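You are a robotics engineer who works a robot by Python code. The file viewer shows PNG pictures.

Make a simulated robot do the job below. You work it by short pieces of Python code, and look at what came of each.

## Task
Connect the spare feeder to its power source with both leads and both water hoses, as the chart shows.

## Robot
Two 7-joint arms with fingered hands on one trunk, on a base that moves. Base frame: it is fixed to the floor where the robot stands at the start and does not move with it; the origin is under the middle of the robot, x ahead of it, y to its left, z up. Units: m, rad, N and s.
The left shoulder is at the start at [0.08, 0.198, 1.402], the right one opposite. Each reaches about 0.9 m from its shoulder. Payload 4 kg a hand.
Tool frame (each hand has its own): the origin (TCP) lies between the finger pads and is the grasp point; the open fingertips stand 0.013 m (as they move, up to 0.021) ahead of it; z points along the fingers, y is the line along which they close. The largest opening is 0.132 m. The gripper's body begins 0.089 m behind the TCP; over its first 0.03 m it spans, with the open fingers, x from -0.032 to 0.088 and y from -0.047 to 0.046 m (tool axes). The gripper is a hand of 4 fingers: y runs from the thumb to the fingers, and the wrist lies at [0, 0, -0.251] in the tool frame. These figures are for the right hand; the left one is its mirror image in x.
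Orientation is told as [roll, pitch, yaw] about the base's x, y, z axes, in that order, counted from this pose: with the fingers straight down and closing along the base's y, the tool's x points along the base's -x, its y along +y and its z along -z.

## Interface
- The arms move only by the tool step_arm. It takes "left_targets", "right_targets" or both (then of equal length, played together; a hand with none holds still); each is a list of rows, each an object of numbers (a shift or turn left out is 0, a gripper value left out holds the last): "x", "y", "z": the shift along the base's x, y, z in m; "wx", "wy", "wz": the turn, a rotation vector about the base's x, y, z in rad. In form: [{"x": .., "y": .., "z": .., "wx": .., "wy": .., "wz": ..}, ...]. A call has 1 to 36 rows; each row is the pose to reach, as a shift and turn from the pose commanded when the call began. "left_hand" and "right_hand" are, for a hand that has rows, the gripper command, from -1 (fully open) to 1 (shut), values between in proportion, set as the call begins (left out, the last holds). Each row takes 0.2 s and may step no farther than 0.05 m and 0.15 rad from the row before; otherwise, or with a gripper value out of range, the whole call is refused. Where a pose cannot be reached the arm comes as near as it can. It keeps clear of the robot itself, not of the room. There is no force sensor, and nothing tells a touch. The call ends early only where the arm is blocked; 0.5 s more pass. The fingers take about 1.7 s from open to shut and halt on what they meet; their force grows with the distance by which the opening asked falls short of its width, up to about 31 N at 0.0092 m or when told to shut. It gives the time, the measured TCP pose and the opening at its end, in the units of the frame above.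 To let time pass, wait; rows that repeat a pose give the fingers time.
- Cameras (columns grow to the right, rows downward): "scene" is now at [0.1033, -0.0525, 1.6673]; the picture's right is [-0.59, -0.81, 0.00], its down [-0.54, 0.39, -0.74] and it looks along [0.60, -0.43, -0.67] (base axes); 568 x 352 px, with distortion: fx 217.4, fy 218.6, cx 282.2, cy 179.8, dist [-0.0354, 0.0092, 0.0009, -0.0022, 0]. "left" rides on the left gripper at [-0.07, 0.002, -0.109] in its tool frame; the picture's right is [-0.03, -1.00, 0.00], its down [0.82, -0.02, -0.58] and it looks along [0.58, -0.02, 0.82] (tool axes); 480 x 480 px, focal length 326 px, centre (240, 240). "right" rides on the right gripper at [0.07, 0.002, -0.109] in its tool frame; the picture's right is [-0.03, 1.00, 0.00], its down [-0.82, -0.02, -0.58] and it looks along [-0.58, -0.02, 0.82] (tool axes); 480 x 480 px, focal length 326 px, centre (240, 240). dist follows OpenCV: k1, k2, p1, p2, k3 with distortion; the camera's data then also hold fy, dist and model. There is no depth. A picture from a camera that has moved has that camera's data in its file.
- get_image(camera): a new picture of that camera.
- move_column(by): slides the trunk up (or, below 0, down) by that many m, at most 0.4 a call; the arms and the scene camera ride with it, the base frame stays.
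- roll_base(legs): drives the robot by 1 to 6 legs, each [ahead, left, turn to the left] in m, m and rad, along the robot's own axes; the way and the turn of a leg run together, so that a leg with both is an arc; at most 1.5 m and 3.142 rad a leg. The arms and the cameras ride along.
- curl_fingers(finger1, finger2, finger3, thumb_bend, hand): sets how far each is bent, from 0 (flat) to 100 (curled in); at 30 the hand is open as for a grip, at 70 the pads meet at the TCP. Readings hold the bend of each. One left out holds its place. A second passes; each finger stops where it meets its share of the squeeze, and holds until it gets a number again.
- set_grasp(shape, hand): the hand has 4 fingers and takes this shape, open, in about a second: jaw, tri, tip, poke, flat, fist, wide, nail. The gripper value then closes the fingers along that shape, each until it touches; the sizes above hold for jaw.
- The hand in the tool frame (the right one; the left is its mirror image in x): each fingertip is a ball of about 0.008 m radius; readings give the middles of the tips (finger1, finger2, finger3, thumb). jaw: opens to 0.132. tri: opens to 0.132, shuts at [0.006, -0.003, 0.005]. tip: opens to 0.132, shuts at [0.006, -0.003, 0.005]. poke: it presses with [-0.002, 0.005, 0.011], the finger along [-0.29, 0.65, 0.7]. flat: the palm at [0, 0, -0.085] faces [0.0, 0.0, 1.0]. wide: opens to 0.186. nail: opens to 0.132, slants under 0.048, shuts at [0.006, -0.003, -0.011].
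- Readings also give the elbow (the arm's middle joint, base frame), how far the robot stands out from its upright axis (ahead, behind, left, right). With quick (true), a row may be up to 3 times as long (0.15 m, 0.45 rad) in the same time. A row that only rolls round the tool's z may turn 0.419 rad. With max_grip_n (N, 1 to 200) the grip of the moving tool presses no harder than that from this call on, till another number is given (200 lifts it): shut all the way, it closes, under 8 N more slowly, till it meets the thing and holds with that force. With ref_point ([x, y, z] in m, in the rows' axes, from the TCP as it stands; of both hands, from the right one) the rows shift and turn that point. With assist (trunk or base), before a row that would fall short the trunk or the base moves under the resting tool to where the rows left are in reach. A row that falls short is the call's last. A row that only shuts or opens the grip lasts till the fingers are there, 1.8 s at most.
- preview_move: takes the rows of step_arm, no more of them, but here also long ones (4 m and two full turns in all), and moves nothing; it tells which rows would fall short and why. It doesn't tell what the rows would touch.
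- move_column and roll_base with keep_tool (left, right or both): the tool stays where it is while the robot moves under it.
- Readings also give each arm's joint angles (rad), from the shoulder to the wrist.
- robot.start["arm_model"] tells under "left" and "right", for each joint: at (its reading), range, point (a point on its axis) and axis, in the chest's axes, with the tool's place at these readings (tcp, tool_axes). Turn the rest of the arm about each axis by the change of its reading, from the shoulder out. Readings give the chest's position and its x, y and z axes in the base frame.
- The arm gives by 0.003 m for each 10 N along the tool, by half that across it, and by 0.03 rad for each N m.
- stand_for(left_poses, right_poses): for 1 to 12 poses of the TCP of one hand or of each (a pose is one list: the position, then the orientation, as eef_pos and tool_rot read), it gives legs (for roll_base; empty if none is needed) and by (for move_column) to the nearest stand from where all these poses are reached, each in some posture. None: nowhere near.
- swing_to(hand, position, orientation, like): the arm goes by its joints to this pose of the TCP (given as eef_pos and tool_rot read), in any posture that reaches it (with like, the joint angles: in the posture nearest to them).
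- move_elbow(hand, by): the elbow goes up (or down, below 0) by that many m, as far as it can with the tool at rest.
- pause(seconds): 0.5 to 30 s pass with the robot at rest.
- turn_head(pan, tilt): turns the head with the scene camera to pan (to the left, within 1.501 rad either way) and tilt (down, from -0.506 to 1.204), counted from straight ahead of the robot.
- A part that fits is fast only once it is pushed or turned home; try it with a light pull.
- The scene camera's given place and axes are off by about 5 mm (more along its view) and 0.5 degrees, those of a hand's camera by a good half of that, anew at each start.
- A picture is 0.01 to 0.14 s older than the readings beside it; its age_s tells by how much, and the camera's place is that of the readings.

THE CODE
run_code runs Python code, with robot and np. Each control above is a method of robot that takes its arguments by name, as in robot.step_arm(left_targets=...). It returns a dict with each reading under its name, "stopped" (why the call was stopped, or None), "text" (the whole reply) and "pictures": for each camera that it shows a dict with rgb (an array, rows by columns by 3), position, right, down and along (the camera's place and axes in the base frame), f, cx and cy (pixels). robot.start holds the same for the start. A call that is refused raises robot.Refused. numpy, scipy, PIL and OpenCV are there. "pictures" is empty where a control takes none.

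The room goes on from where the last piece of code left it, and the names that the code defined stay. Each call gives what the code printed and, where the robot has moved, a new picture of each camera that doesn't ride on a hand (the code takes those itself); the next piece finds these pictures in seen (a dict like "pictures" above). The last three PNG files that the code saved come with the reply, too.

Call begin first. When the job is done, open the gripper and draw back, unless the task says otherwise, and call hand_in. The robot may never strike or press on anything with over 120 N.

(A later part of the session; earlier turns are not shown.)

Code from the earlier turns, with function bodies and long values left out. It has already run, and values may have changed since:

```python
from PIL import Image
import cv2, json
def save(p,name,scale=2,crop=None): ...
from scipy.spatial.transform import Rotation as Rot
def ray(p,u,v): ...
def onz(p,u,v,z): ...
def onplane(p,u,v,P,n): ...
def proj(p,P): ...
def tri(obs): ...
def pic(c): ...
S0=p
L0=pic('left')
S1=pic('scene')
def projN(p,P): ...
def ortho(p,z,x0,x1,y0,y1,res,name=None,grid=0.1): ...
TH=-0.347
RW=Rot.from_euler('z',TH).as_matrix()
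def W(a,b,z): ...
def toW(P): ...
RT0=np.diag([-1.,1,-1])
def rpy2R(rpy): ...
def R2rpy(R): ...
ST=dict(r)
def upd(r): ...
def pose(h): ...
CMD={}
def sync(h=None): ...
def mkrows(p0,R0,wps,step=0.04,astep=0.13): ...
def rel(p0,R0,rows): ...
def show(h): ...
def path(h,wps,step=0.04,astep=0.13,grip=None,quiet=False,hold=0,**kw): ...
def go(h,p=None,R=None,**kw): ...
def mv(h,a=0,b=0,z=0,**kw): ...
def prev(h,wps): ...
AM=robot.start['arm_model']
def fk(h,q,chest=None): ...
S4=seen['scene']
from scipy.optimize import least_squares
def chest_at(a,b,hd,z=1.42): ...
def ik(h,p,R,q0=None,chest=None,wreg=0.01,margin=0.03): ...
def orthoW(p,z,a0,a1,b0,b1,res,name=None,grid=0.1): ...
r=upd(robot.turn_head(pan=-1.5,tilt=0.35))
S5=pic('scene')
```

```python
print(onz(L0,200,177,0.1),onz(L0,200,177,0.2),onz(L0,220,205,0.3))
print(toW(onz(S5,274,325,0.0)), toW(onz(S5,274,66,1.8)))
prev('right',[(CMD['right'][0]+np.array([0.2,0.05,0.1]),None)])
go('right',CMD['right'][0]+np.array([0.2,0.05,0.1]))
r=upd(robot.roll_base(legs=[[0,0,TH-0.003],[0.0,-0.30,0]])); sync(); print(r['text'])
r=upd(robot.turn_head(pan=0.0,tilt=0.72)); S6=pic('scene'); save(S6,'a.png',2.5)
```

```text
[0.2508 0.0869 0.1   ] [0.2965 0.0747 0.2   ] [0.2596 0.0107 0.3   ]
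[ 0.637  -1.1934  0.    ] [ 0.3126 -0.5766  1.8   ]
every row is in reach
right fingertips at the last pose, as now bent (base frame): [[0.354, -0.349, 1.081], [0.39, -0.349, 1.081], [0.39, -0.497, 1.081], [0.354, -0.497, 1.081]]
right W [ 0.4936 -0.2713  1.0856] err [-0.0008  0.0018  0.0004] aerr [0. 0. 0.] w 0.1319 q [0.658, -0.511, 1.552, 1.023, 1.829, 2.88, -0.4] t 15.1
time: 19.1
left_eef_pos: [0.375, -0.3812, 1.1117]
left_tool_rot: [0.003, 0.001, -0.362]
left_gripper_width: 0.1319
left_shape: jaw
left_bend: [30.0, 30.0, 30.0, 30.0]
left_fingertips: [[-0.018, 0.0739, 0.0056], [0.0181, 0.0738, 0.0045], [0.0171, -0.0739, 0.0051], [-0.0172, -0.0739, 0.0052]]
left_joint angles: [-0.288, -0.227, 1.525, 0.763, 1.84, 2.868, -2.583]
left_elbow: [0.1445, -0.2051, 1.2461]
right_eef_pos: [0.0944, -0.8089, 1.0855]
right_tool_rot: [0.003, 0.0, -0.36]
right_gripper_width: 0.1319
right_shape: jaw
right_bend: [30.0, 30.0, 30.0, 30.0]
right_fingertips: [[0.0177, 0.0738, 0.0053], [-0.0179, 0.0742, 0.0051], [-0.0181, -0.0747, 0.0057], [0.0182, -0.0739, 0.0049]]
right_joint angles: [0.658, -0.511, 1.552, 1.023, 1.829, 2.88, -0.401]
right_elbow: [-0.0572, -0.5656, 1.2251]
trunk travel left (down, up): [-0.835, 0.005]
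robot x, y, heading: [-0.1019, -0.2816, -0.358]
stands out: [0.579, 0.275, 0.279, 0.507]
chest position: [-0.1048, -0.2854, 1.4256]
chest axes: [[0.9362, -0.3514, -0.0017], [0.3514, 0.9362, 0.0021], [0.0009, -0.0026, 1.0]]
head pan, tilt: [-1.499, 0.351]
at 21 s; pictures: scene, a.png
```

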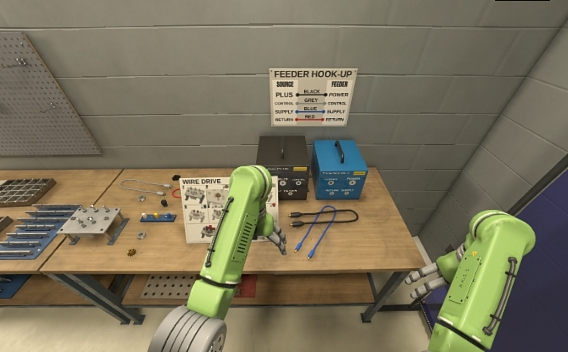

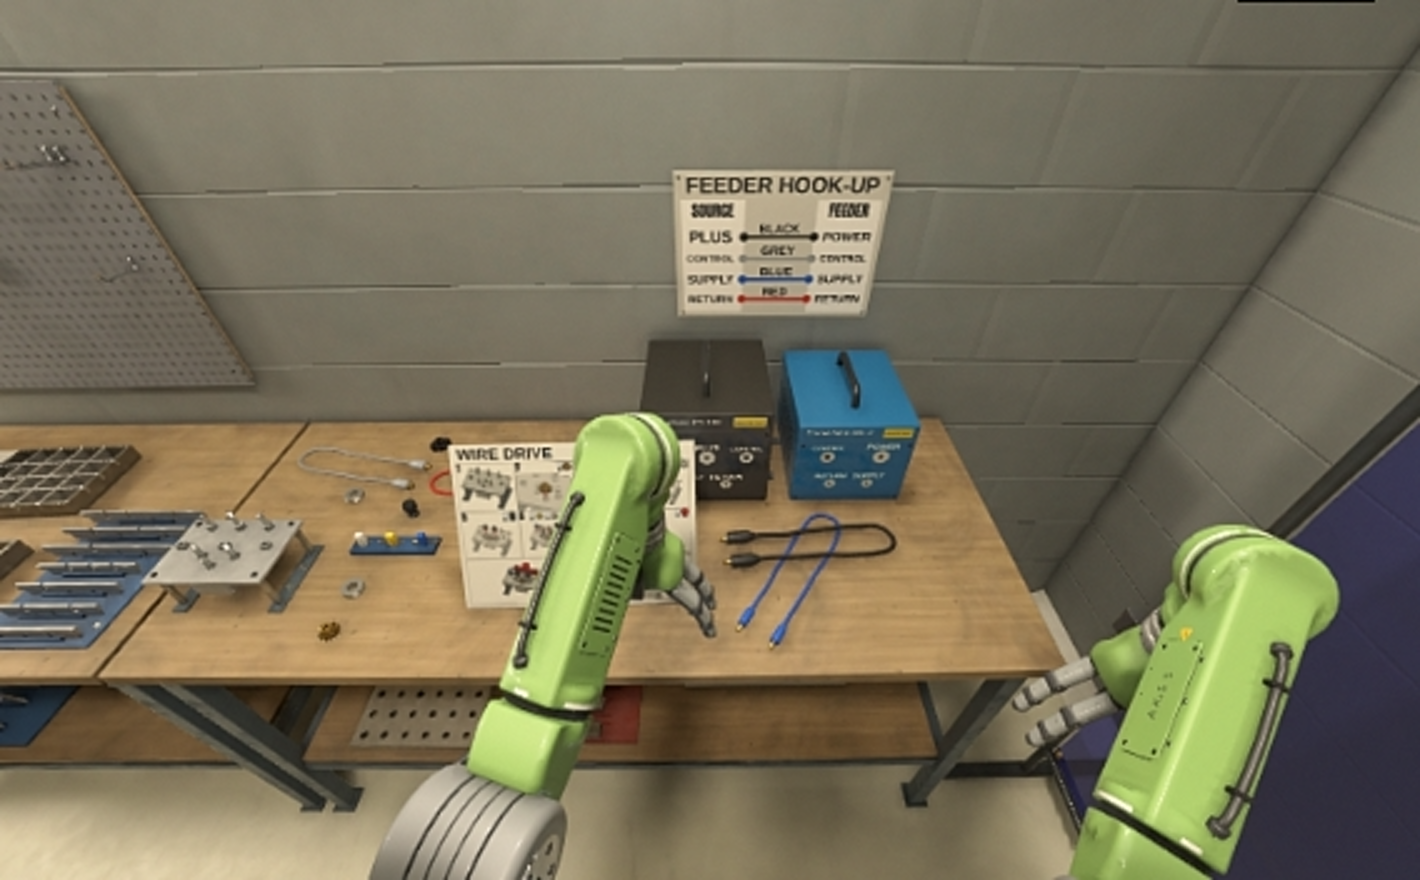

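```python
def Rw(h,yaw=0,tilt=0,roll=0):
    # degrees; yaw: where the plug points (0=+A), tilt: fingers lean that way, roll: about the plug's axis
    R=RW@Rot.from_euler('z',yaw,degrees=True).as_matrix()@Rot.from_euler('x',roll,degrees=True).as_matrix()@Rot.from_euler('y',-tilt,degrees=True).as_matrix()@RT0
    return R if h=='right' else R@np.diag([-1.,-1,1])
def ikpath(h,wps,q0=None,chest=None,verbose=True,start=None):
    q=np.array(ST[h+'_joint angles'] if q0 is None else q0); worst=0
    st=CMD[h] if start is None else start
    for i,w in enumerate(wps):
        for p,R in mkrows(*st,[w],0.05,0.25):
            q,ep,ea=ik(h,p,R,q,chest); worst=max(worst,ep+ea*0.1)
        st=(p,R)
        if verbose: print(i,np.round(q,2),'err %.4f %.4f worst %.4f'%(ep,ea,worst),'wrist',np.round(toW(fk(h,q,chest)[2][5]),2),'elb',np.round(toW(fk(h,q,chest)[2][3]),2))
    return q,worst
def chain(h,wps,step=0.04,astep=0.13,grip=None,**kw):
    ok=path(h,wps,step,astep,grip,**kw)
    p,R=pose(h)
    if np.linalg.norm(p-CMD[h][0])>0.012 or Rot.from_matrix(R@CMD[h][1].T).magnitude()>0.06:
        print('!! fell short'); sync(h); return False
    return ok
wl=[(W(0.55,0.0,1.13),Rw('left',170,0)),(W(0.55,0.0,1.13),Rw('left',90,0)),(W(0.55,0.05,1.13),Rw('left',0,20))]
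ikpath('left',wl)
wl2=[(W(0.55,0.0,1.13),Rw('left',-170,0)),(W(0.55,0.0,1.13),Rw('left',-90,0)),(W(0.55,0.05,1.13),Rw('left',0,20))]
ikpath('left',wl2)
wr=[(W(0.55,-0.65,1.1),Rw('right',0,15)),(W(0.66,-0.50,1.06),Rw('right',0,30))]
ikpath('right',wr)
print(toW(CMD['left'][0]),toW(CMD['right'][0]))
```

```text
0 [ 0.23  0.11  1.5   0.33  2.13  2.54 -2.97] err 0.0000 0.0000 worst 0.0000 wrist [ 0.55 -0.    1.38] elb [ 0.26 -0.06  1.3 ]
1 [-0.06 -0.04  1.63  0.06  2.2   1.73 -2.97] err 0.0951 0.7703 worst 0.1721 wrist [ 0.55 -0.14  1.29] elb [ 0.24 -0.11  1.3 ]
2 [ 0.39 -0.26  1.55  0.77  0.88 -2.16 -1.15] err 0.0000 0.0000 worst 0.2149 wrist [0.46 0.05 1.37] elb [ 0.2  -0.06  1.25]
0 [ 0.23  0.13  1.35  0.54  1.96  2.73 -2.79] err 0.0000 0.0000 worst 0.0000 wrist [ 0.55 -0.    1.38] elb [ 0.27 -0.06  1.28]
1 [ 0.23  0.14  1.29  0.63  1.87  2.83 -1.48] err 0.0000 0.0000 worst 0.0000 wrist [0.55 0.   1.38] elb [ 0.27 -0.06  1.27]
2 [0.39 0.15 0.69 1.52 2.08 2.76 0.08] err 0.0000 0.0000 worst 0.0000 wrist [0.46 0.05 1.37] elb [ 0.24 -0.04  1.17]
0 [0.34 0.07 0.9  1.23 2.22 2.54 0.24] err 0.0000 0.0000 worst 0.0000 wrist [ 0.48 -0.65  1.34] elb [ 0.23 -0.56  1.19]
1 [-0.01  0.2   0.54  1.32  2.55  1.88  0.97] err 0.0000 0.0000 worst 0.0000 wrist [ 0.53 -0.5   1.28] elb [ 0.25 -0.5   1.16]
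[ 0.4823 -0.231   1.1117] [ 0.3639 -0.7286  1.0855]
at 21 s; pictures: none, as the robot has not moved
```

```python
chain('left',wl2)
chain('right',wr)
R1=pic('right'); save(R1,'a.png',2.2); L1=pic('left'); save(L1,'b.png',2)
```

```text
left W [0.5492 0.052  1.1296] err [-0.0008  0.002  -0.0004] aerr [-0.0047  0.001   0.0067] w 0.1319 q [0.398, 0.188, 0.614, 1.583, 2.012, 2.84, 0.005] t 28.7
right W [ 0.6591 -0.5004  1.0603] err [-0.0009 -0.0004  0.0003] aerr [-0.0043  0.0016 -0.0055] w 0.1319 q [-0.009, 0.206, 0.529, 1.351, 2.531, 1.895, 0.962] t 32.1
at 32 s; pictures: scene, a.png, b.png
```

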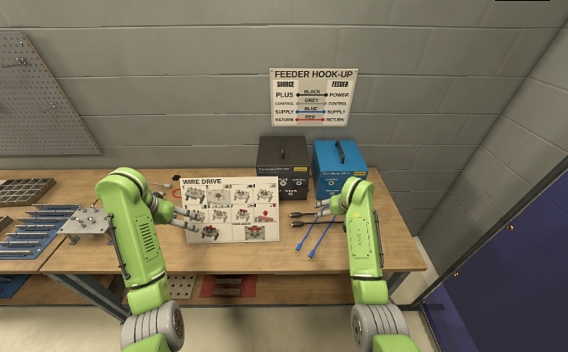

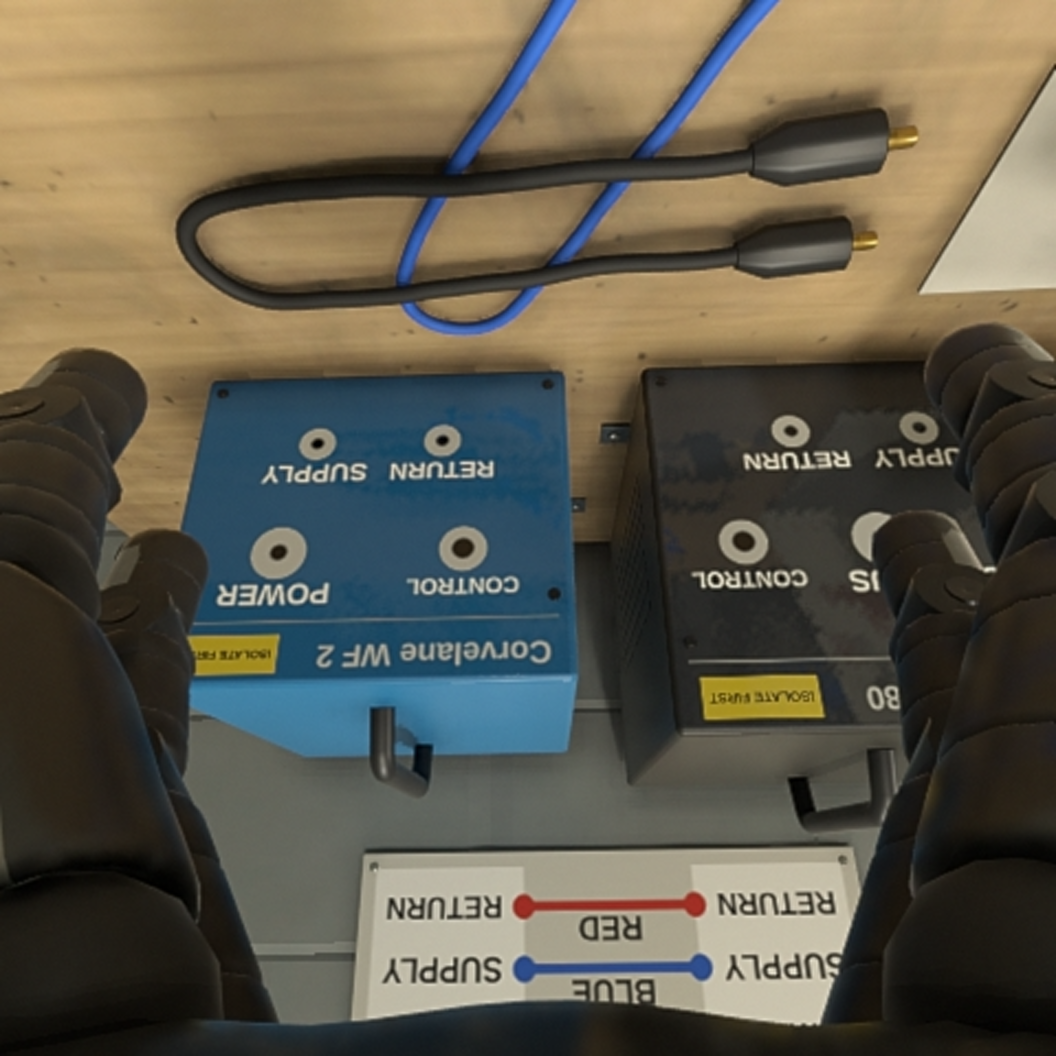

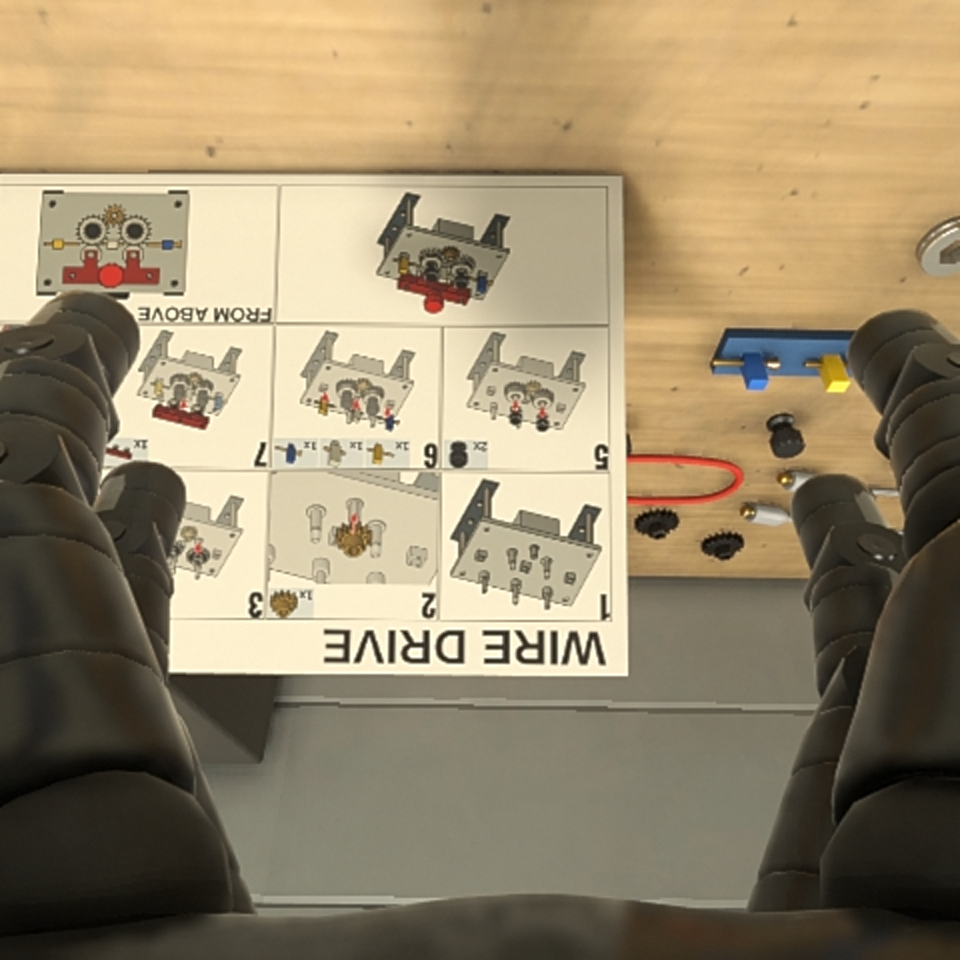

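```python
def flip(p):
    q=dict(p); q['rgb']=np.ascontiguousarray(p['rgb'][::-1,::-1]); q['right']=-p['right']; q['down']=-p['down']
    q['cx']=479-p['cx']; q['cy']=479-p['cy']; return q
def hp(h):
    p=flip(pic(h)); p['tcp']=pose(h); return p
R1=flip(R1); L1=flip(L1)
chain('right',[(W(0.68,-0.42,1.03),Rw('right',20,35))]); R2=hp('right'); save(R2,'a.png',2.2)
chain('right',[(W(0.68,-0.62,1.0),Rw('right',25,35))]); R3=hp('right'); save(R3,'b.png',2.2)
save(R1,'c.png',2.2)
```

```text
right W [ 0.6801 -0.4165  1.0314] err [0.0001 0.0035 0.0014] aerr [-0.0032  0.004   0.0018] w 0.1319 q [-0.08, 0.248, 0.422, 1.293, 2.806, 1.649, 0.81] t 33.2
right W [ 0.6809 -0.4799  1.0201] err [0.0009 0.1401 0.0201] aerr [-0.0121  0.0011 -0.0588] w 0.1319 q [0.059, 0.278, 0.368, 1.335, 2.864, 1.709, 0.632] t 35.1
!! fell short
at 35 s; pictures: scene, a.png, b.png, c.png
```

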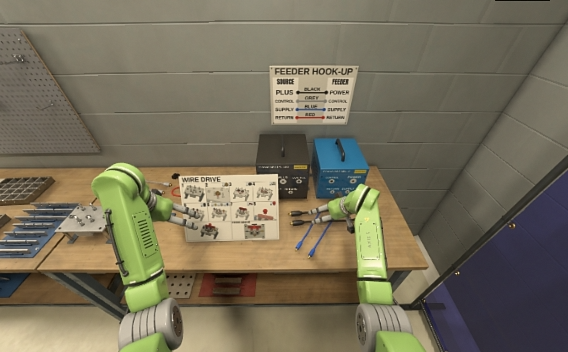

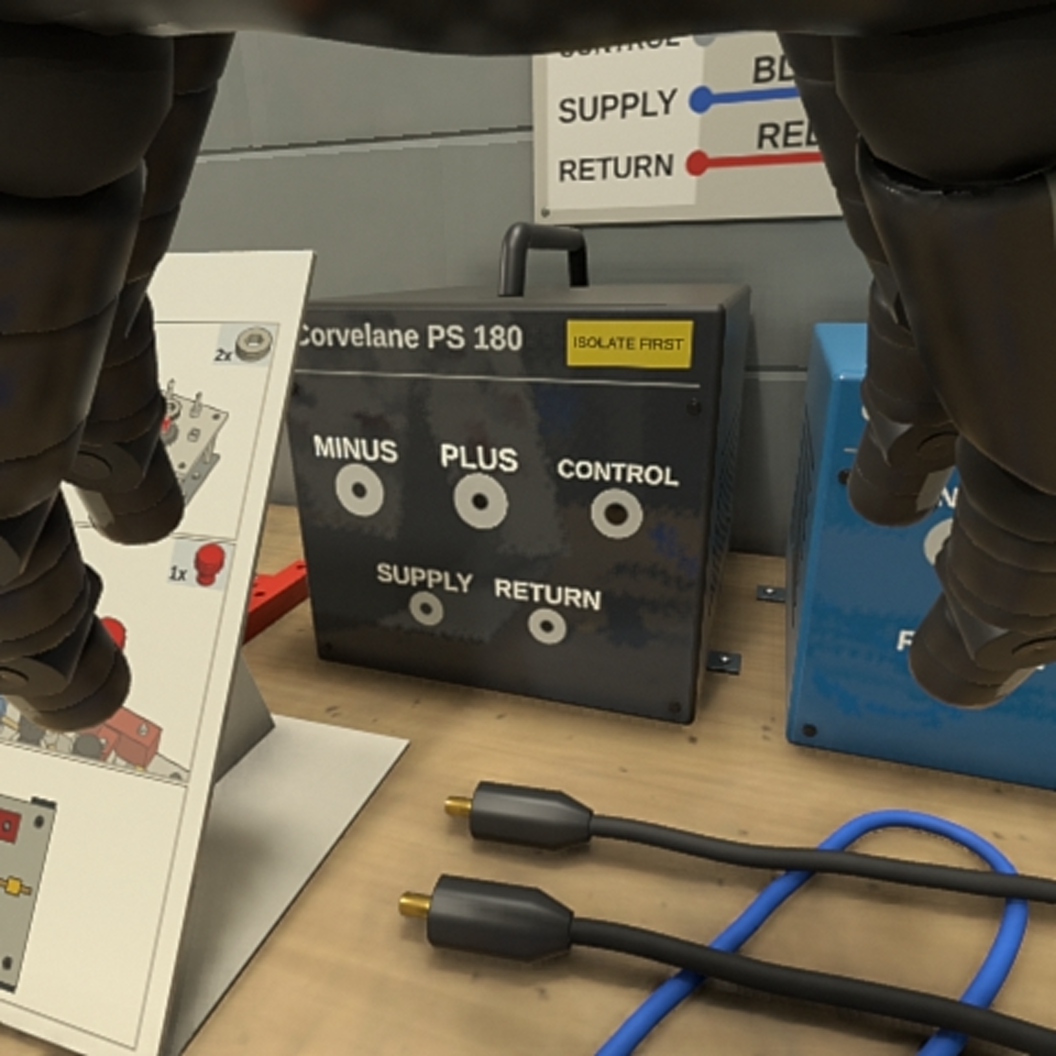

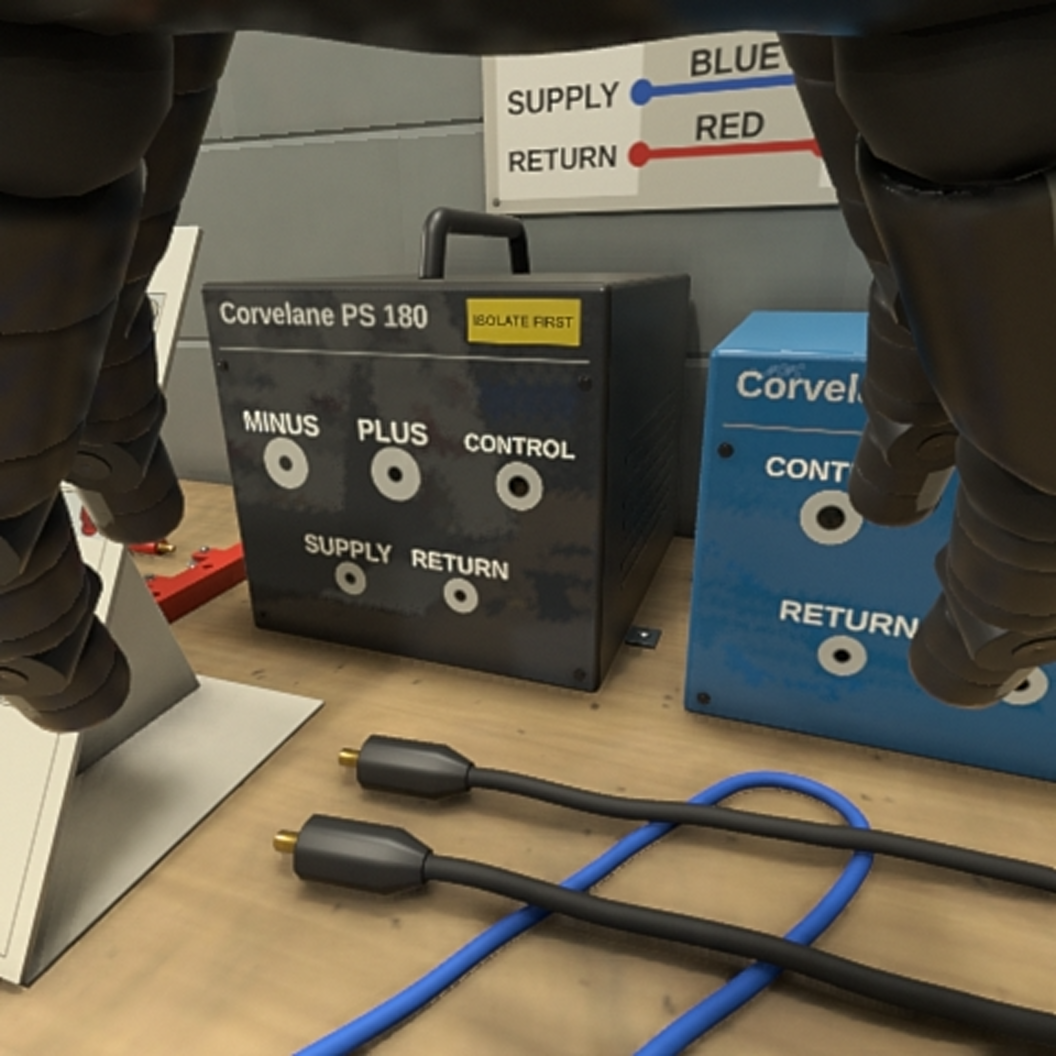

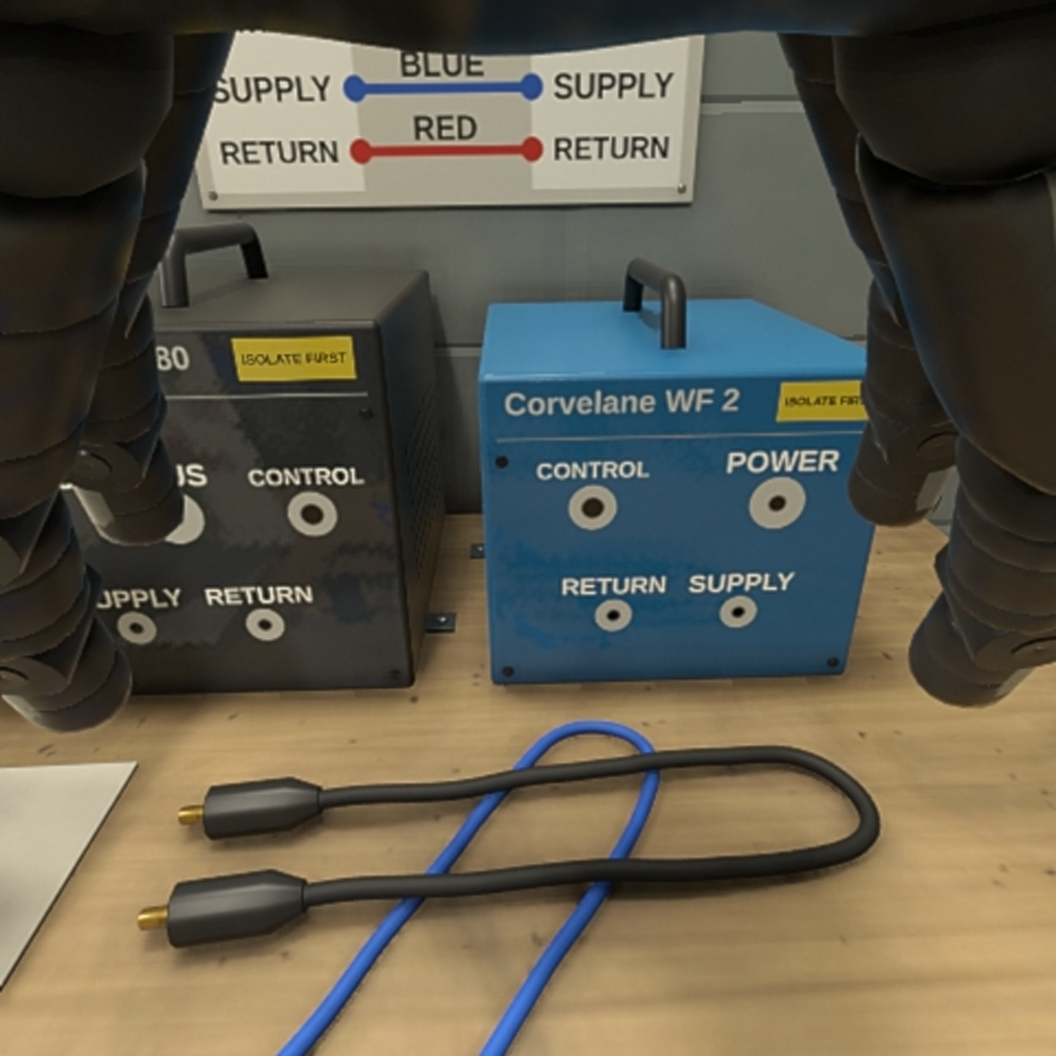

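```python
def px(U,V,s=2.2,o=(0,0)): return ((U+.5)/s-.5+o[0],(V+.5)/s-.5+o[1])
def T(*obs,s=2.2):
    X,e=tri([(p,*px(U,V,s)) for p,U,V in obs]); return toW(X),e
pts=dict(
 sCtl=[(R1,312,514),(R2,617,513),(R3,519,486)],
 sRet=[(R1,265,625),(R2,547,626),(R3,460,595)],
 sSup=[(R1,137,628),(R2,426,608),(R3,350,578)],
 sPlus=[(R2,480,501),(R3,395,474)],
 fCtl=[(R1,592,508),(R3,830,517)],
 fRet=[(R1,613,615),(R3,842,656)],
 cardback=[(R1,136,762),(R2,409,741),(R3,324,701)],
 cardtop=[(R2,314,252),(R3,201,228)],
 strut=[(R2,274,725),(R3,199,685)],
 tip1=[(R1,180,816),(R2,446,804),(R3,340,757)],
 tip2=[(R1,139,919),(R2,401,904),(R3,275,841)],
 rear1=[(R1,322,798),(R2,592,825),(R3,471,776)],
 rear2=[(R1,305,893),(R2,572,931),(R3,428,867)],
 srcTR=[(R1,378,322),(R2,724,308),(R3,609,285)],
 srcBR=[(R1,412,686),(R2,692,723),(R3,596,691)],
 hnd=[(R1,185,228),(R2,518,224),(R3,440,208)],
)
for k,v in pts.items(): print(k,*T(*v))
for k,(U,V) in dict(fPow=(777,503),fSup=(738,612),fCtl=(592,508),fRet=(613,615),fTL=(482,376)).items(): print(k,toW(onplane(R1,*px(U,V),W(0.925,0,0),W(1,0,0))))
print('cardfront',toW(onz(R3,*px(22,985),0.835)))
```

```text
sCtl [ 0.9256 -0.3836  0.9545] [0.0003, 0.0009, 0.0006]
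sRet [ 0.9253 -0.3447  0.8808] [0.0005, 0.0008, 0.0003]
sSup [ 0.9263 -0.2657  0.8799] [0.0006, 0.001, 0.0006]
sPlus [ 0.9282 -0.3034  0.9531] [0.0007, 0.0007]
fCtl [ 0.9256 -0.5448  0.9548] [0.0, 0.0]
fRet [ 0.9337 -0.5613  0.8769] [0.0001, 0.0001]
cardback [ 0.8694 -0.2792  0.8251] [0.0003, 0.0006, 0.0002]
cardtop [ 0.8247 -0.2808  1.0855] [0.0006, 0.0006]
strut [ 0.8573 -0.1963  0.8258] [0.0007, 0.0007]
tip1 [ 0.8178 -0.3271  0.8359] [0.0005, 0.001, 0.0008]
tip2 [ 0.7588 -0.3343  0.8374] [0.0004, 0.0005, 0.0009]
rear1 [ 0.8227 -0.398   0.8401] [0.0005, 0.0004, 0.0007]
rear2 [ 0.7681 -0.4034  0.8383] [0.0008, 0.0002, 0.0009]
srcTR [ 0.9294 -0.4305  1.0605] [0.0003, 0.0001, 0.0002]
srcBR [ 0.928  -0.4311  0.8304] [0.0007, 0.0011, 0.0004]
hnd [ 1.0038 -0.3051  1.1033] [0.005, 0.0026, 0.0024]
fPow [ 0.925  -0.6523  0.9561]
fSup [ 0.925  -0.638   0.8826]
fCtl [ 0.925  -0.5447  0.955 ]
fRet [ 0.925  -0.5599  0.8824]
fTL [ 0.925  -0.4839  1.0326]
cardfront [ 0.6744 -0.2934  0.835 ]
at 35 s; pictures: none, as the robot has not moved
```

```python
chain('right',[(W(0.62,-0.48,1.08),Rw('right',0,20))])
ims=[]
for s in ['tip','tri','jaw']:
    r=upd(robot.set_grasp(shape=s,hand='right'))
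    for g in [0.2,0.7]:
        go('right',grip=g,hold=4,quiet=True)
        print(s,g,ST['right_gripper_width'],ST['right_bend'],ST['right_fingertips'])
        ims.append(hp('right')['rgb'])
Image.fromarray(np.vstack([np.hstack(ims[0::2]),np.hstack(ims[1::2])])).save('a.png')
```

```text
right W [ 0.619  -0.482   1.0825] err [-0.001  -0.002   0.0025] aerr [ 0.0038  0.0051 -0.0016] w 0.1319 q [-0.045, 0.23, 0.63, 1.344, 2.25, 2.363, 0.721] t 36.5
tip 0.2 0.0522 [54.0, 54.0, 54.0, 54.0] [[0.0176, 0.0335, 0.0053], [-0.0181, 0.0342, 0.005], [-0.0186, -0.034, 0.0047], [0.018, -0.0339, 0.0049]]
tip 0.7 0.0192 [64.0, 64.0, 64.0, 65.0] [[0.018, 0.0172, 0.0049], [-0.0186, 0.0179, 0.0051], [-0.0184, -0.0181, 0.0056], [0.0182, -0.0166, 0.0053]]
tri 0.2 0.0521 [54.0, 54.0, 54.0, 54.0] [[0.0184, 0.0341, 0.0062], [-0.0182, 0.0338, 0.0061], [-0.0179, -0.0341, 0.0063], [0.0183, -0.0349, 0.0043]]
tri 0.7 0.0196 [64.0, 64.0, 64.0, 64.0] [[0.0186, 0.017, 0.0052], [-0.0175, 0.0169, 0.0054], [-0.0183, -0.017, 0.0044], [0.0186, -0.0184, 0.0057]]
jaw 0.2 0.0525 [54.0, 54.0, 54.0, 54.0] [[0.0186, 0.0336, 0.0054], [-0.0186, 0.0345, 0.0048], [-0.0184, -0.0336, 0.0053], [0.0178, -0.0342, 0.0044]]
jaw 0.7 0.0196 [64.0, 64.0, 64.0, 64.0] [[0.0182, 0.0178, 0.0053], [-0.0175, 0.0186, 0.0048], [-0.0176, -0.0181, 0.005], [0.0183, -0.0174, 0.0054]]
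at 53 s; pictures: scene, a.png
```

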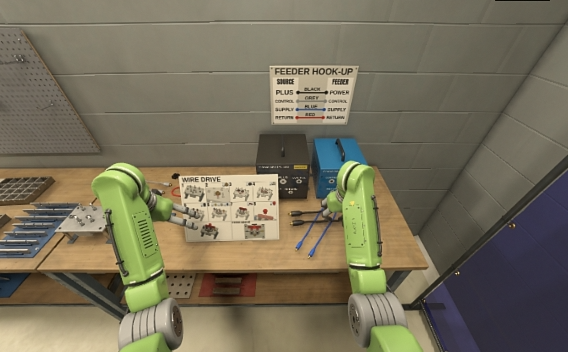

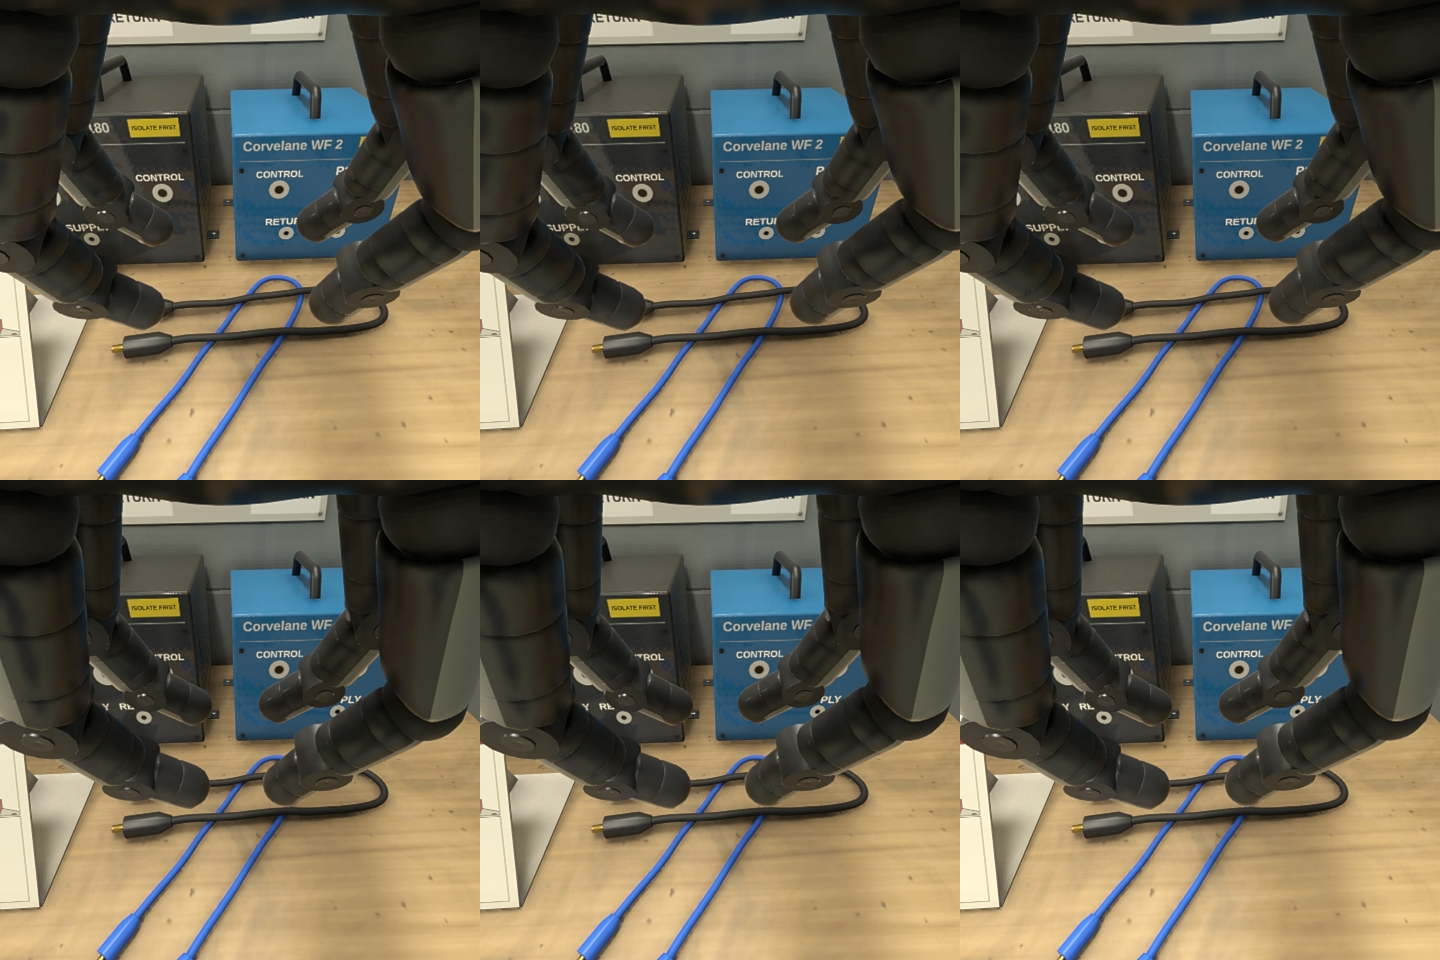

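```python
go('right',grip=0.0,quiet=True)
SOCK=dict(sSup=(0.925,-0.265,0.881),sRet=(0.925,-0.345,0.881),sPlus=(0.925,-0.304,0.954),sCtl=(0.925,-0.384,0.954),
 fCtl=(0.925,-0.545,0.955),fPow=(0.925,-0.652,0.955),fRet=(0.925,-0.560,0.882),fSup=(0.925,-0.638,0.882))
for (a,b,z) in [(0.22,-0.35,1.33),(0.22,-0.35,1.25)]:
  ch=chest_at(a,b,0,z)
  print('stand',a,b,z)
  for k,roll in [('sSup',35),('sRet',10),('sPlus',25),('fSup',0),('fPow',0)]:
    s=SOCK[k]
    for q0 in ([0,0.2,0.6,1.3,2.2,2.3,0.7],[0,0.2,0.6,1.3,0.9,-2.3,-0.7]):
        q,ep,ea=ik('right',W(s[0]-0.03,s[1],s[2]),Rw('right',0,8,roll),q0,ch)
        print(k,np.round(q,2),round(ep,4),round(ea,3),'elb',np.round(toW(fk('right',q,ch)[2][3]),2))
wl=[(W(0.58,-0.12,1.15),Rw('left',-45,30)),(W(0.60,-0.22,1.17),Rw('left',-90,50))]
ikpath('left',wl)
```

```text
stand 0.22 -0.35 1.33
sSup [-0.36  0.85 -0.21  1.12  2.83  1.75  1.48] 0.0262 0.286 elb [ 0.54 -0.46  1.11]
sSup [-0.24  0.83  0.06  0.62  1.01 -1.48 -0.97] 0.0 0.0 elb [ 0.57 -0.48  1.14]
sRet [-0.27  0.81  0.11  0.71  2.73  1.75  1.31] 0.0 0.0 elb [ 0.56 -0.47  1.14]
sRet [-0.27  0.8   0.14  0.69  0.67 -1.74 -0.75] 0.0 0.0 elb [ 0.56 -0.47  1.14]
sPlus [-0.26  0.94 -0.21  1.14  2.83  1.97  1.27] 0.0043 0.043 elb [ 0.56 -0.48  1.13]
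sPlus [-0.24  0.73  0.27  0.79  0.98 -1.87 -0.67] 0.0 0.0 elb [ 0.56 -0.48  1.15]
fSup [0.16 0.7  0.21 0.79 2.56 1.9  0.8 ] 0.0 0.0 elb [ 0.56 -0.59  1.13]
fSup [ 0.16  0.7   0.2   0.8   0.63 -1.9  -1.12] 0.0 0.0 elb [ 0.56 -0.59  1.13]
fPow [0.19 0.7  0.33 0.85 2.42 2.16 0.64] 0.0 0.0 elb [ 0.56 -0.6   1.15]
fPow [ 0.19  0.71  0.31  0.86  0.78 -2.17 -0.99] 0.0 0.0 elb [ 0.56 -0.6   1.15]
stand 0.22 -0.35 1.25
sSup [-0.31  0.92 -0.21  1.21  2.83  1.97  1.37] 0.0175 0.19 elb [ 0.55 -0.46  1.05]
sSup [-0.24  0.74  0.24  0.78  1.09 -1.75 -0.72] 0.0 0.0 elb [ 0.56 -0.48  1.06]
sRet [-0.27  0.79  0.24  0.82  2.58  2.05  1.19] 0.0 0.0 elb [ 0.57 -0.47  1.08]
sRet [-0.27  0.77  0.29  0.78  0.81 -2.04 -0.58] 0.0 0.0 elb [ 0.57 -0.47  1.08]
sPlus [-0.24  0.79  0.31  0.89  2.79  2.13  1.22] 0.0 0.0 elb [ 0.57 -0.48  1.09]
sPlus [-0.24  0.76  0.4   0.81  1.11 -2.1  -0.48] 0.0 0.0 elb [ 0.57 -0.48  1.09]
fSup [0.16 0.69 0.35 0.86 2.39 2.2  0.64] 0.0 0.0 elb [ 0.56 -0.59  1.07]
fSup [ 0.16  0.7   0.33  0.88  0.8  -2.2  -0.95] 0.0 0.0 elb [ 0.56 -0.59  1.07]
fPow [0.19 0.74 0.47 0.82 2.24 2.42 0.47] 0.0 0.0 elb [ 0.58 -0.6   1.1 ]
fPow [ 0.19  0.75  0.44  0.84  0.97 -2.44 -0.81] 0.0 0.0 elb [ 0.58 -0.6   1.1 ]
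0 [ 0.18  0.21  0.65  1.54  2.41  2.76 -0.29] err 0.0000 0.0000 worst 0.0000 wrist [ 0.49 -0.03  1.37] elb [ 0.26 -0.07  1.17]
1 [ 0.14  0.65  0.24  1.28  2.83  2.83 -0.88] err 0.0006 0.0501 worst 0.0056 wrist [ 0.6  -0.03  1.34] elb [ 0.33 -0.07  1.2 ]
at 54 s; pictures: scene
```

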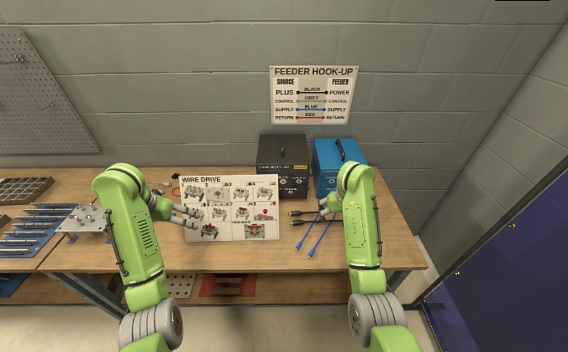

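```python
def swing(h,p,R,like):
    q,ep,ea=ik(h,p,R,like); print('target q',np.round(q,2),ep,ea)
    try:
        r=upd(robot.swing_to(hand=h,position=[float(x) for x in p],orientation=[float(x) for x in R2rpy(R)],like=[float(x) for x in q]))
    except robot.Refused as e:
        print('refused',e); return False
    CMD[h]=(np.array(p),R); show(h); return True
chain('right',[(W(0.64,-0.55,1.22),Rw('right',0,45))])
swing('right',W(0.64,-0.55,1.22),Rw('right',0,45),[0,0.2,0.6,1.3,0.7,-1.9,-0.9])
chain('left',[(W(0.64,0.0,1.25),Rw('left',0,45))])
swing('left',W(0.64,0.0,1.25),Rw('left',0,45),[0.3,0.2,0.6,1.3,0.7,-1.9,-0.9])
print(ST['text'])
```

```text
right W [ 0.6375 -0.5556  1.2226] err [-0.0025 -0.0056  0.0026] aerr [-0.      0.0024  0.002 ] w 0.0647 q [0.138, 0.19, 0.7, 1.649, 2.477, 2.192, 0.712] t 55.5
target q [ 0.12  0.12  0.83  1.54  0.82 -2.1  -0.93] 2.2641749724757836e-06 7.2351113423397545e-06
right W [ 0.64   -0.5493  1.2191] err [-0.      0.0007 -0.0009] aerr [ 0.0021  0.0054 -0.0009] w 0.0651 q [0.12, 0.033, 1.063, 1.377, 0.805, -2.091, -0.939] t 60.8
left W [0.6406 0.0014 1.253 ] err [0.0006 0.0014 0.003 ] aerr [-0.0014  0.0034  0.005 ] w 0.1319 q [0.278, 0.319, 0.712, 1.602, 2.449, 2.367, 0.555] t 62.4
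target q [ 0.27  0.18  0.95  1.43  0.99 -2.24 -0.92] 3.247548500846628e-06 1.959643539064049e-05
refused it found no way there; nothing moved
time: 62.4
left_eef_pos: [0.6029, -0.2165, 1.253]
left_tool_rot: [0.002, 0.782, 2.801]
left_gripper_width: 0.1319
left_shape: jaw
left_bend: [30.0, 30.0, 30.0, 30.0]
left_fingertips: [[-0.018, 0.0739, 0.0056], [0.0181, 0.0738, 0.0045], [0.0171, -0.0739, 0.0051], [-0.0172, -0.0739, 0.0052]]
left_joint angles: [0.278, 0.319, 0.712, 1.602, 2.449, 2.367, 0.555]
left_elbow: [0.2559, -0.1413, 1.1849]
right_eef_pos: [0.4152, -0.7341, 1.2195]
right_tool_rot: [0.003, -0.78, -0.352]
right_gripper_width: 0.0651
right_shape: jaw
right_bend: [50.0, 50.0, 50.0, 50.0]
right_fingertips: [[0.0177, 0.0408, 0.0056], [-0.0181, 0.0394, 0.0061], [-0.0184, -0.0397, 0.0065], [0.0174, -0.0418, 0.0047]]
right_joint angles: [0.12, 0.03, 1.058, 1.382, 0.799, -2.082, -0.942]
right_elbow: [0.0476, -0.5751, 1.184]
left joints allow a turn about the tool's z of: [3.665, -2.443]
trunk travel left (down, up): [-0.804, 0.036]
robot x, y, heading: [-0.1018, -0.2815, -0.358]
stands out: [0.677, 0.275, 0.393, 0.314]
chest position: [-0.1017, -0.282, 1.3974]
chest axes: [[0.9363, -0.3513, -0.0025], [0.3513, 0.9363, -0.0003], [0.0024, -0.0006, 1.0]]
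head pan, tilt: [0.0, 0.723]
at 62 s; pictures: scene
```

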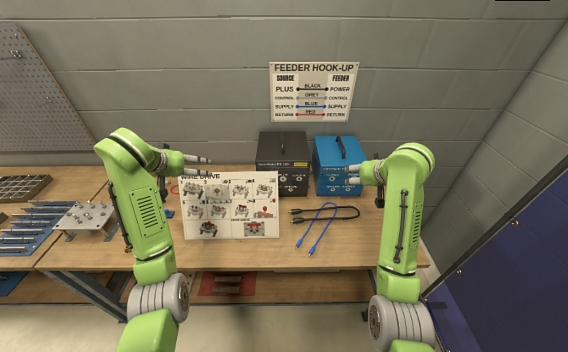

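```python
chain('left',[(W(0.72,0.0,1.30),Rw('left',0,70))])
ok=swing('left',W(0.72,0.0,1.30),Rw('left',0,70),[0.3,0.2,0.6,1.3,0.7,-1.9,-0.9])
wl=[(W(0.66,-0.08,1.22),Rw('left',-45,40)),(W(0.62,-0.20,1.20),Rw('left',-90,45))]
ikpath('left',wl)
wr=[(W(0.62,-0.55,1.10),Rw('right',0,0))]
ikpath('right',wr)
```

```text
left W [0.7161 0.0018 1.2958] err [-0.0039  0.0018 -0.0042] aerr [-0.0024  0.0397  0.0058] w 0.1319 q [0.267, 0.44, 0.44, 1.717, 2.854, 1.712, 0.92] t 64.4
target q [ 0.26  0.31  0.67  1.54  0.7  -1.58 -1.25] 1.4813850416021648e-06 2.3330288212087295e-05
refused it found no way there; nothing moved
0 [ 0.29  0.99 -0.26  1.79  2.62  2.75 -0.23] err 0.0000 0.0001 worst 0.0067 wrist [0.55 0.03 1.41] elb [ 0.35 -0.02  1.19]
1 [ 0.15  1.1  -0.42  1.59  2.83  2.83 -0.81] err 0.0170 0.0794 worst 0.0249 wrist [ 0.61 -0.02  1.36] elb [ 0.36 -0.06  1.2 ]
0 [ 0.09  0.52  1.02  0.44  1.07 -2.6  -0.6 ] err 0.0000 0.0000 worst 0.0000 wrist [ 0.62 -0.55  1.35] elb [ 0.33 -0.52  1.26]
at 64 s; pictures: scene
```

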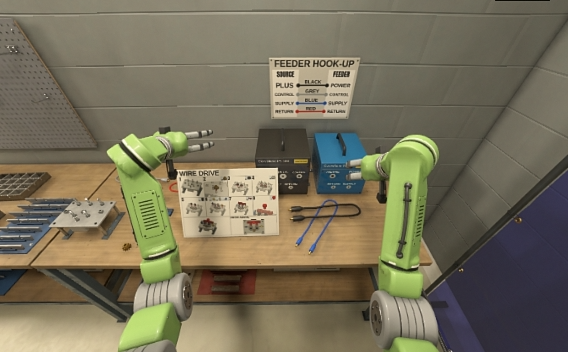

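```python
qa=np.array(ST['left_joint angles']); qb=np.array([0.26,0.31,0.67,1.54,0.7,-1.58,-1.25])
for s in np.linspace(0,1,9):
    q=qa+(qb-qa)*s; p,R,P=fk('left',q); print(np.round(q,2),np.round(toW(p),2),np.round(toW(R[:,2]),2),np.round(toW(P[5]),2))
```

```text
[0.27 0.44 0.44 1.72 2.85 1.71 0.92] [0.71 0.   1.3 ] [ 0.93  0.   -0.38] [0.48 0.   1.39]
[0.27 0.42 0.47 1.69 2.58 1.3  0.65] [0.71 0.11 1.37] [ 0.91  0.41 -0.08] [0.48 0.   1.39]
[0.27 0.41 0.5  1.67 2.32 0.89 0.38] [0.67 0.15 1.46] [0.75 0.59 0.3 ] [0.48 0.   1.39]
[0.26 0.39 0.53 1.65 2.05 0.48 0.11] [0.63 0.13 1.55] [0.58 0.49 0.65] [0.48 0.   1.39]
[ 0.26  0.38  0.56  1.63  1.78  0.07 -0.16] [0.62 0.05 1.59] [0.53 0.19 0.83] [0.48 0.   1.39]
[ 0.26  0.36  0.58  1.61  1.51 -0.35 -0.44] [ 0.64 -0.03  1.58] [ 0.63 -0.14  0.77] [0.48 0.   1.39]
[ 0.26  0.34  0.61  1.58  1.24 -0.76 -0.71] [ 0.69 -0.08  1.51] [ 0.81 -0.33  0.48] [0.48 0.   1.38]
[ 0.26  0.33  0.64  1.56  0.97 -1.17 -0.98] [ 0.73 -0.07  1.4 ] [ 0.96 -0.28  0.06] [0.48 0.   1.38]
[ 0.26  0.31  0.67  1.54  0.7  -1.58 -1.25] [0.72 0.   1.29] [ 0.94  0.01 -0.35] [0.48 0.   1.38]
at 64 s; pictures: none, as the robot has not moved
```

```python
for s in [0.68,1.0]:
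    q=qa+(qb-qa)*s; p,R,P=fk('left',q)
    if not swing('left',p,R,q): break
print(ST['left_joint angles'])
wl=[(W(0.66,-0.08,1.22),Rw('left',-45,40)),(W(0.62,-0.20,1.20),Rw('left',-90,45))]
ikpath('left',wl)
```

```text
target q [ 0.26  0.35  0.6   1.6   1.39 -0.53 -0.56] 0.0 2.715039902858033e-16
left W [ 0.6601 -0.0593  1.5525] err [0.0001 0.0015 0.0001] aerr [ 0.0007 -0.0012  0.001 ] w 0.1319 q [0.269, 0.365, 0.541, 1.644, 1.391, -0.529, -0.55] t 68.0
target q [ 0.26  0.31  0.67  1.54  0.7  -1.58 -1.25] 0.0 3.782776277120221e-17
left W [0.7185 0.0024 1.298 ] err [-0.0013  0.0002 -0.0005] aerr [-0.001   0.0025  0.0004] w 0.1319 q [0.267, 0.325, 0.597, 1.602, 0.71, -1.588, -1.246] t 69.8
[0.267, 0.325, 0.597, 1.602, 0.71, -1.588, -1.246]
0 [ 0.3   0.46  0.77  1.13  1.59 -2.46 -1.33] err 0.0000 0.0000 worst 0.0000 wrist [0.55 0.03 1.41] elb [ 0.32 -0.03  1.22]
1 [ 0.16  0.59  0.76  0.76  2.13 -2.79 -1.6 ] err 0.0000 0.0000 worst 0.0000 wrist [ 0.62 -0.02  1.38] elb [ 0.34 -0.06  1.25]
at 70 s; pictures: scene
```

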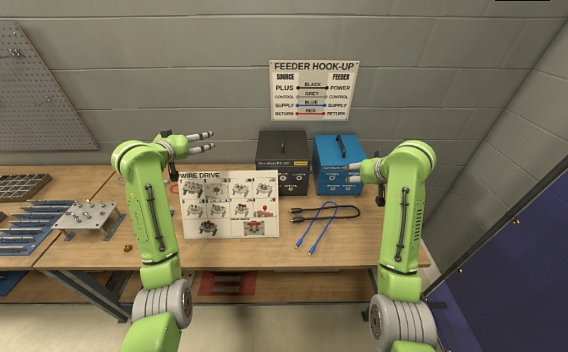

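```python
chain('right',[(W(0.62,-0.55,1.10),Rw('right',0,0))],grip=0.7)
chain('left',[(W(0.66,-0.08,1.22),Rw('left',-45,40)),(W(0.62,-0.20,1.18),Rw('left',-90,50))])
L2=hp('left')
def rect(p,O,ex,ey,x0,x1,y0,y1,res,name=None,grid=0.02):
    xs=np.arange(x0,x1,res); ys=np.arange(y1,y0,-res)
    X,Y=np.meshgrid(xs,ys); P=O+X[...,None]*ex+Y[...,None]*ey
    u,v=projN(p,P); im=cv2.remap(p['rgb'],u,v,cv2.INTER_CUBIC)
    if grid:
      for x in np.arange(np.ceil(x0/grid)*grid,x1,grid):
        j=int(round((x-x0)/res)); im[::5,j:j+1]=(0,255,255); cv2.putText(im,'%.3g'%round(x,4),(j+2,12),0,0.4,(255,0,255),1)
      for y in np.arange(np.ceil(y0/grid)*grid,y1,grid):
        i=int(round((y1-y)/res)); im[i:i+1,::5]=(0,255,255); cv2.putText(im,'%.3g'%round(y,4),(2,i-2),0,0.4,(255,0,255),1)
    if name: Image.fromarray(im).save(name)
    return im
p,R=pose('right')
save(L2,'a.png',2)
rect(L2,p,-R[:,0],-R[:,2],-0.16,0.12,-0.04,0.34,0.0004,'b.png');
```

```text
right W [ 0.6206 -0.5499  1.0988] err [ 0.0006  0.0001 -0.0012] aerr [0.001 0.004 0.002] w 0.0193 q [0.084, 0.489, 1.021, 0.447, 1.033, -2.562, -0.635] t 71.9
left W [ 0.6193 -0.1995  1.1803] err [-0.0007  0.0005  0.0003] aerr [ 0.0037 -0.0007 -0.003 ] w 0.1319 q [0.188, 0.555, 0.686, 0.833, 2.128, -2.697, -1.7] t 75.5
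at 75 s; pictures: scene, a.png, b.png
```

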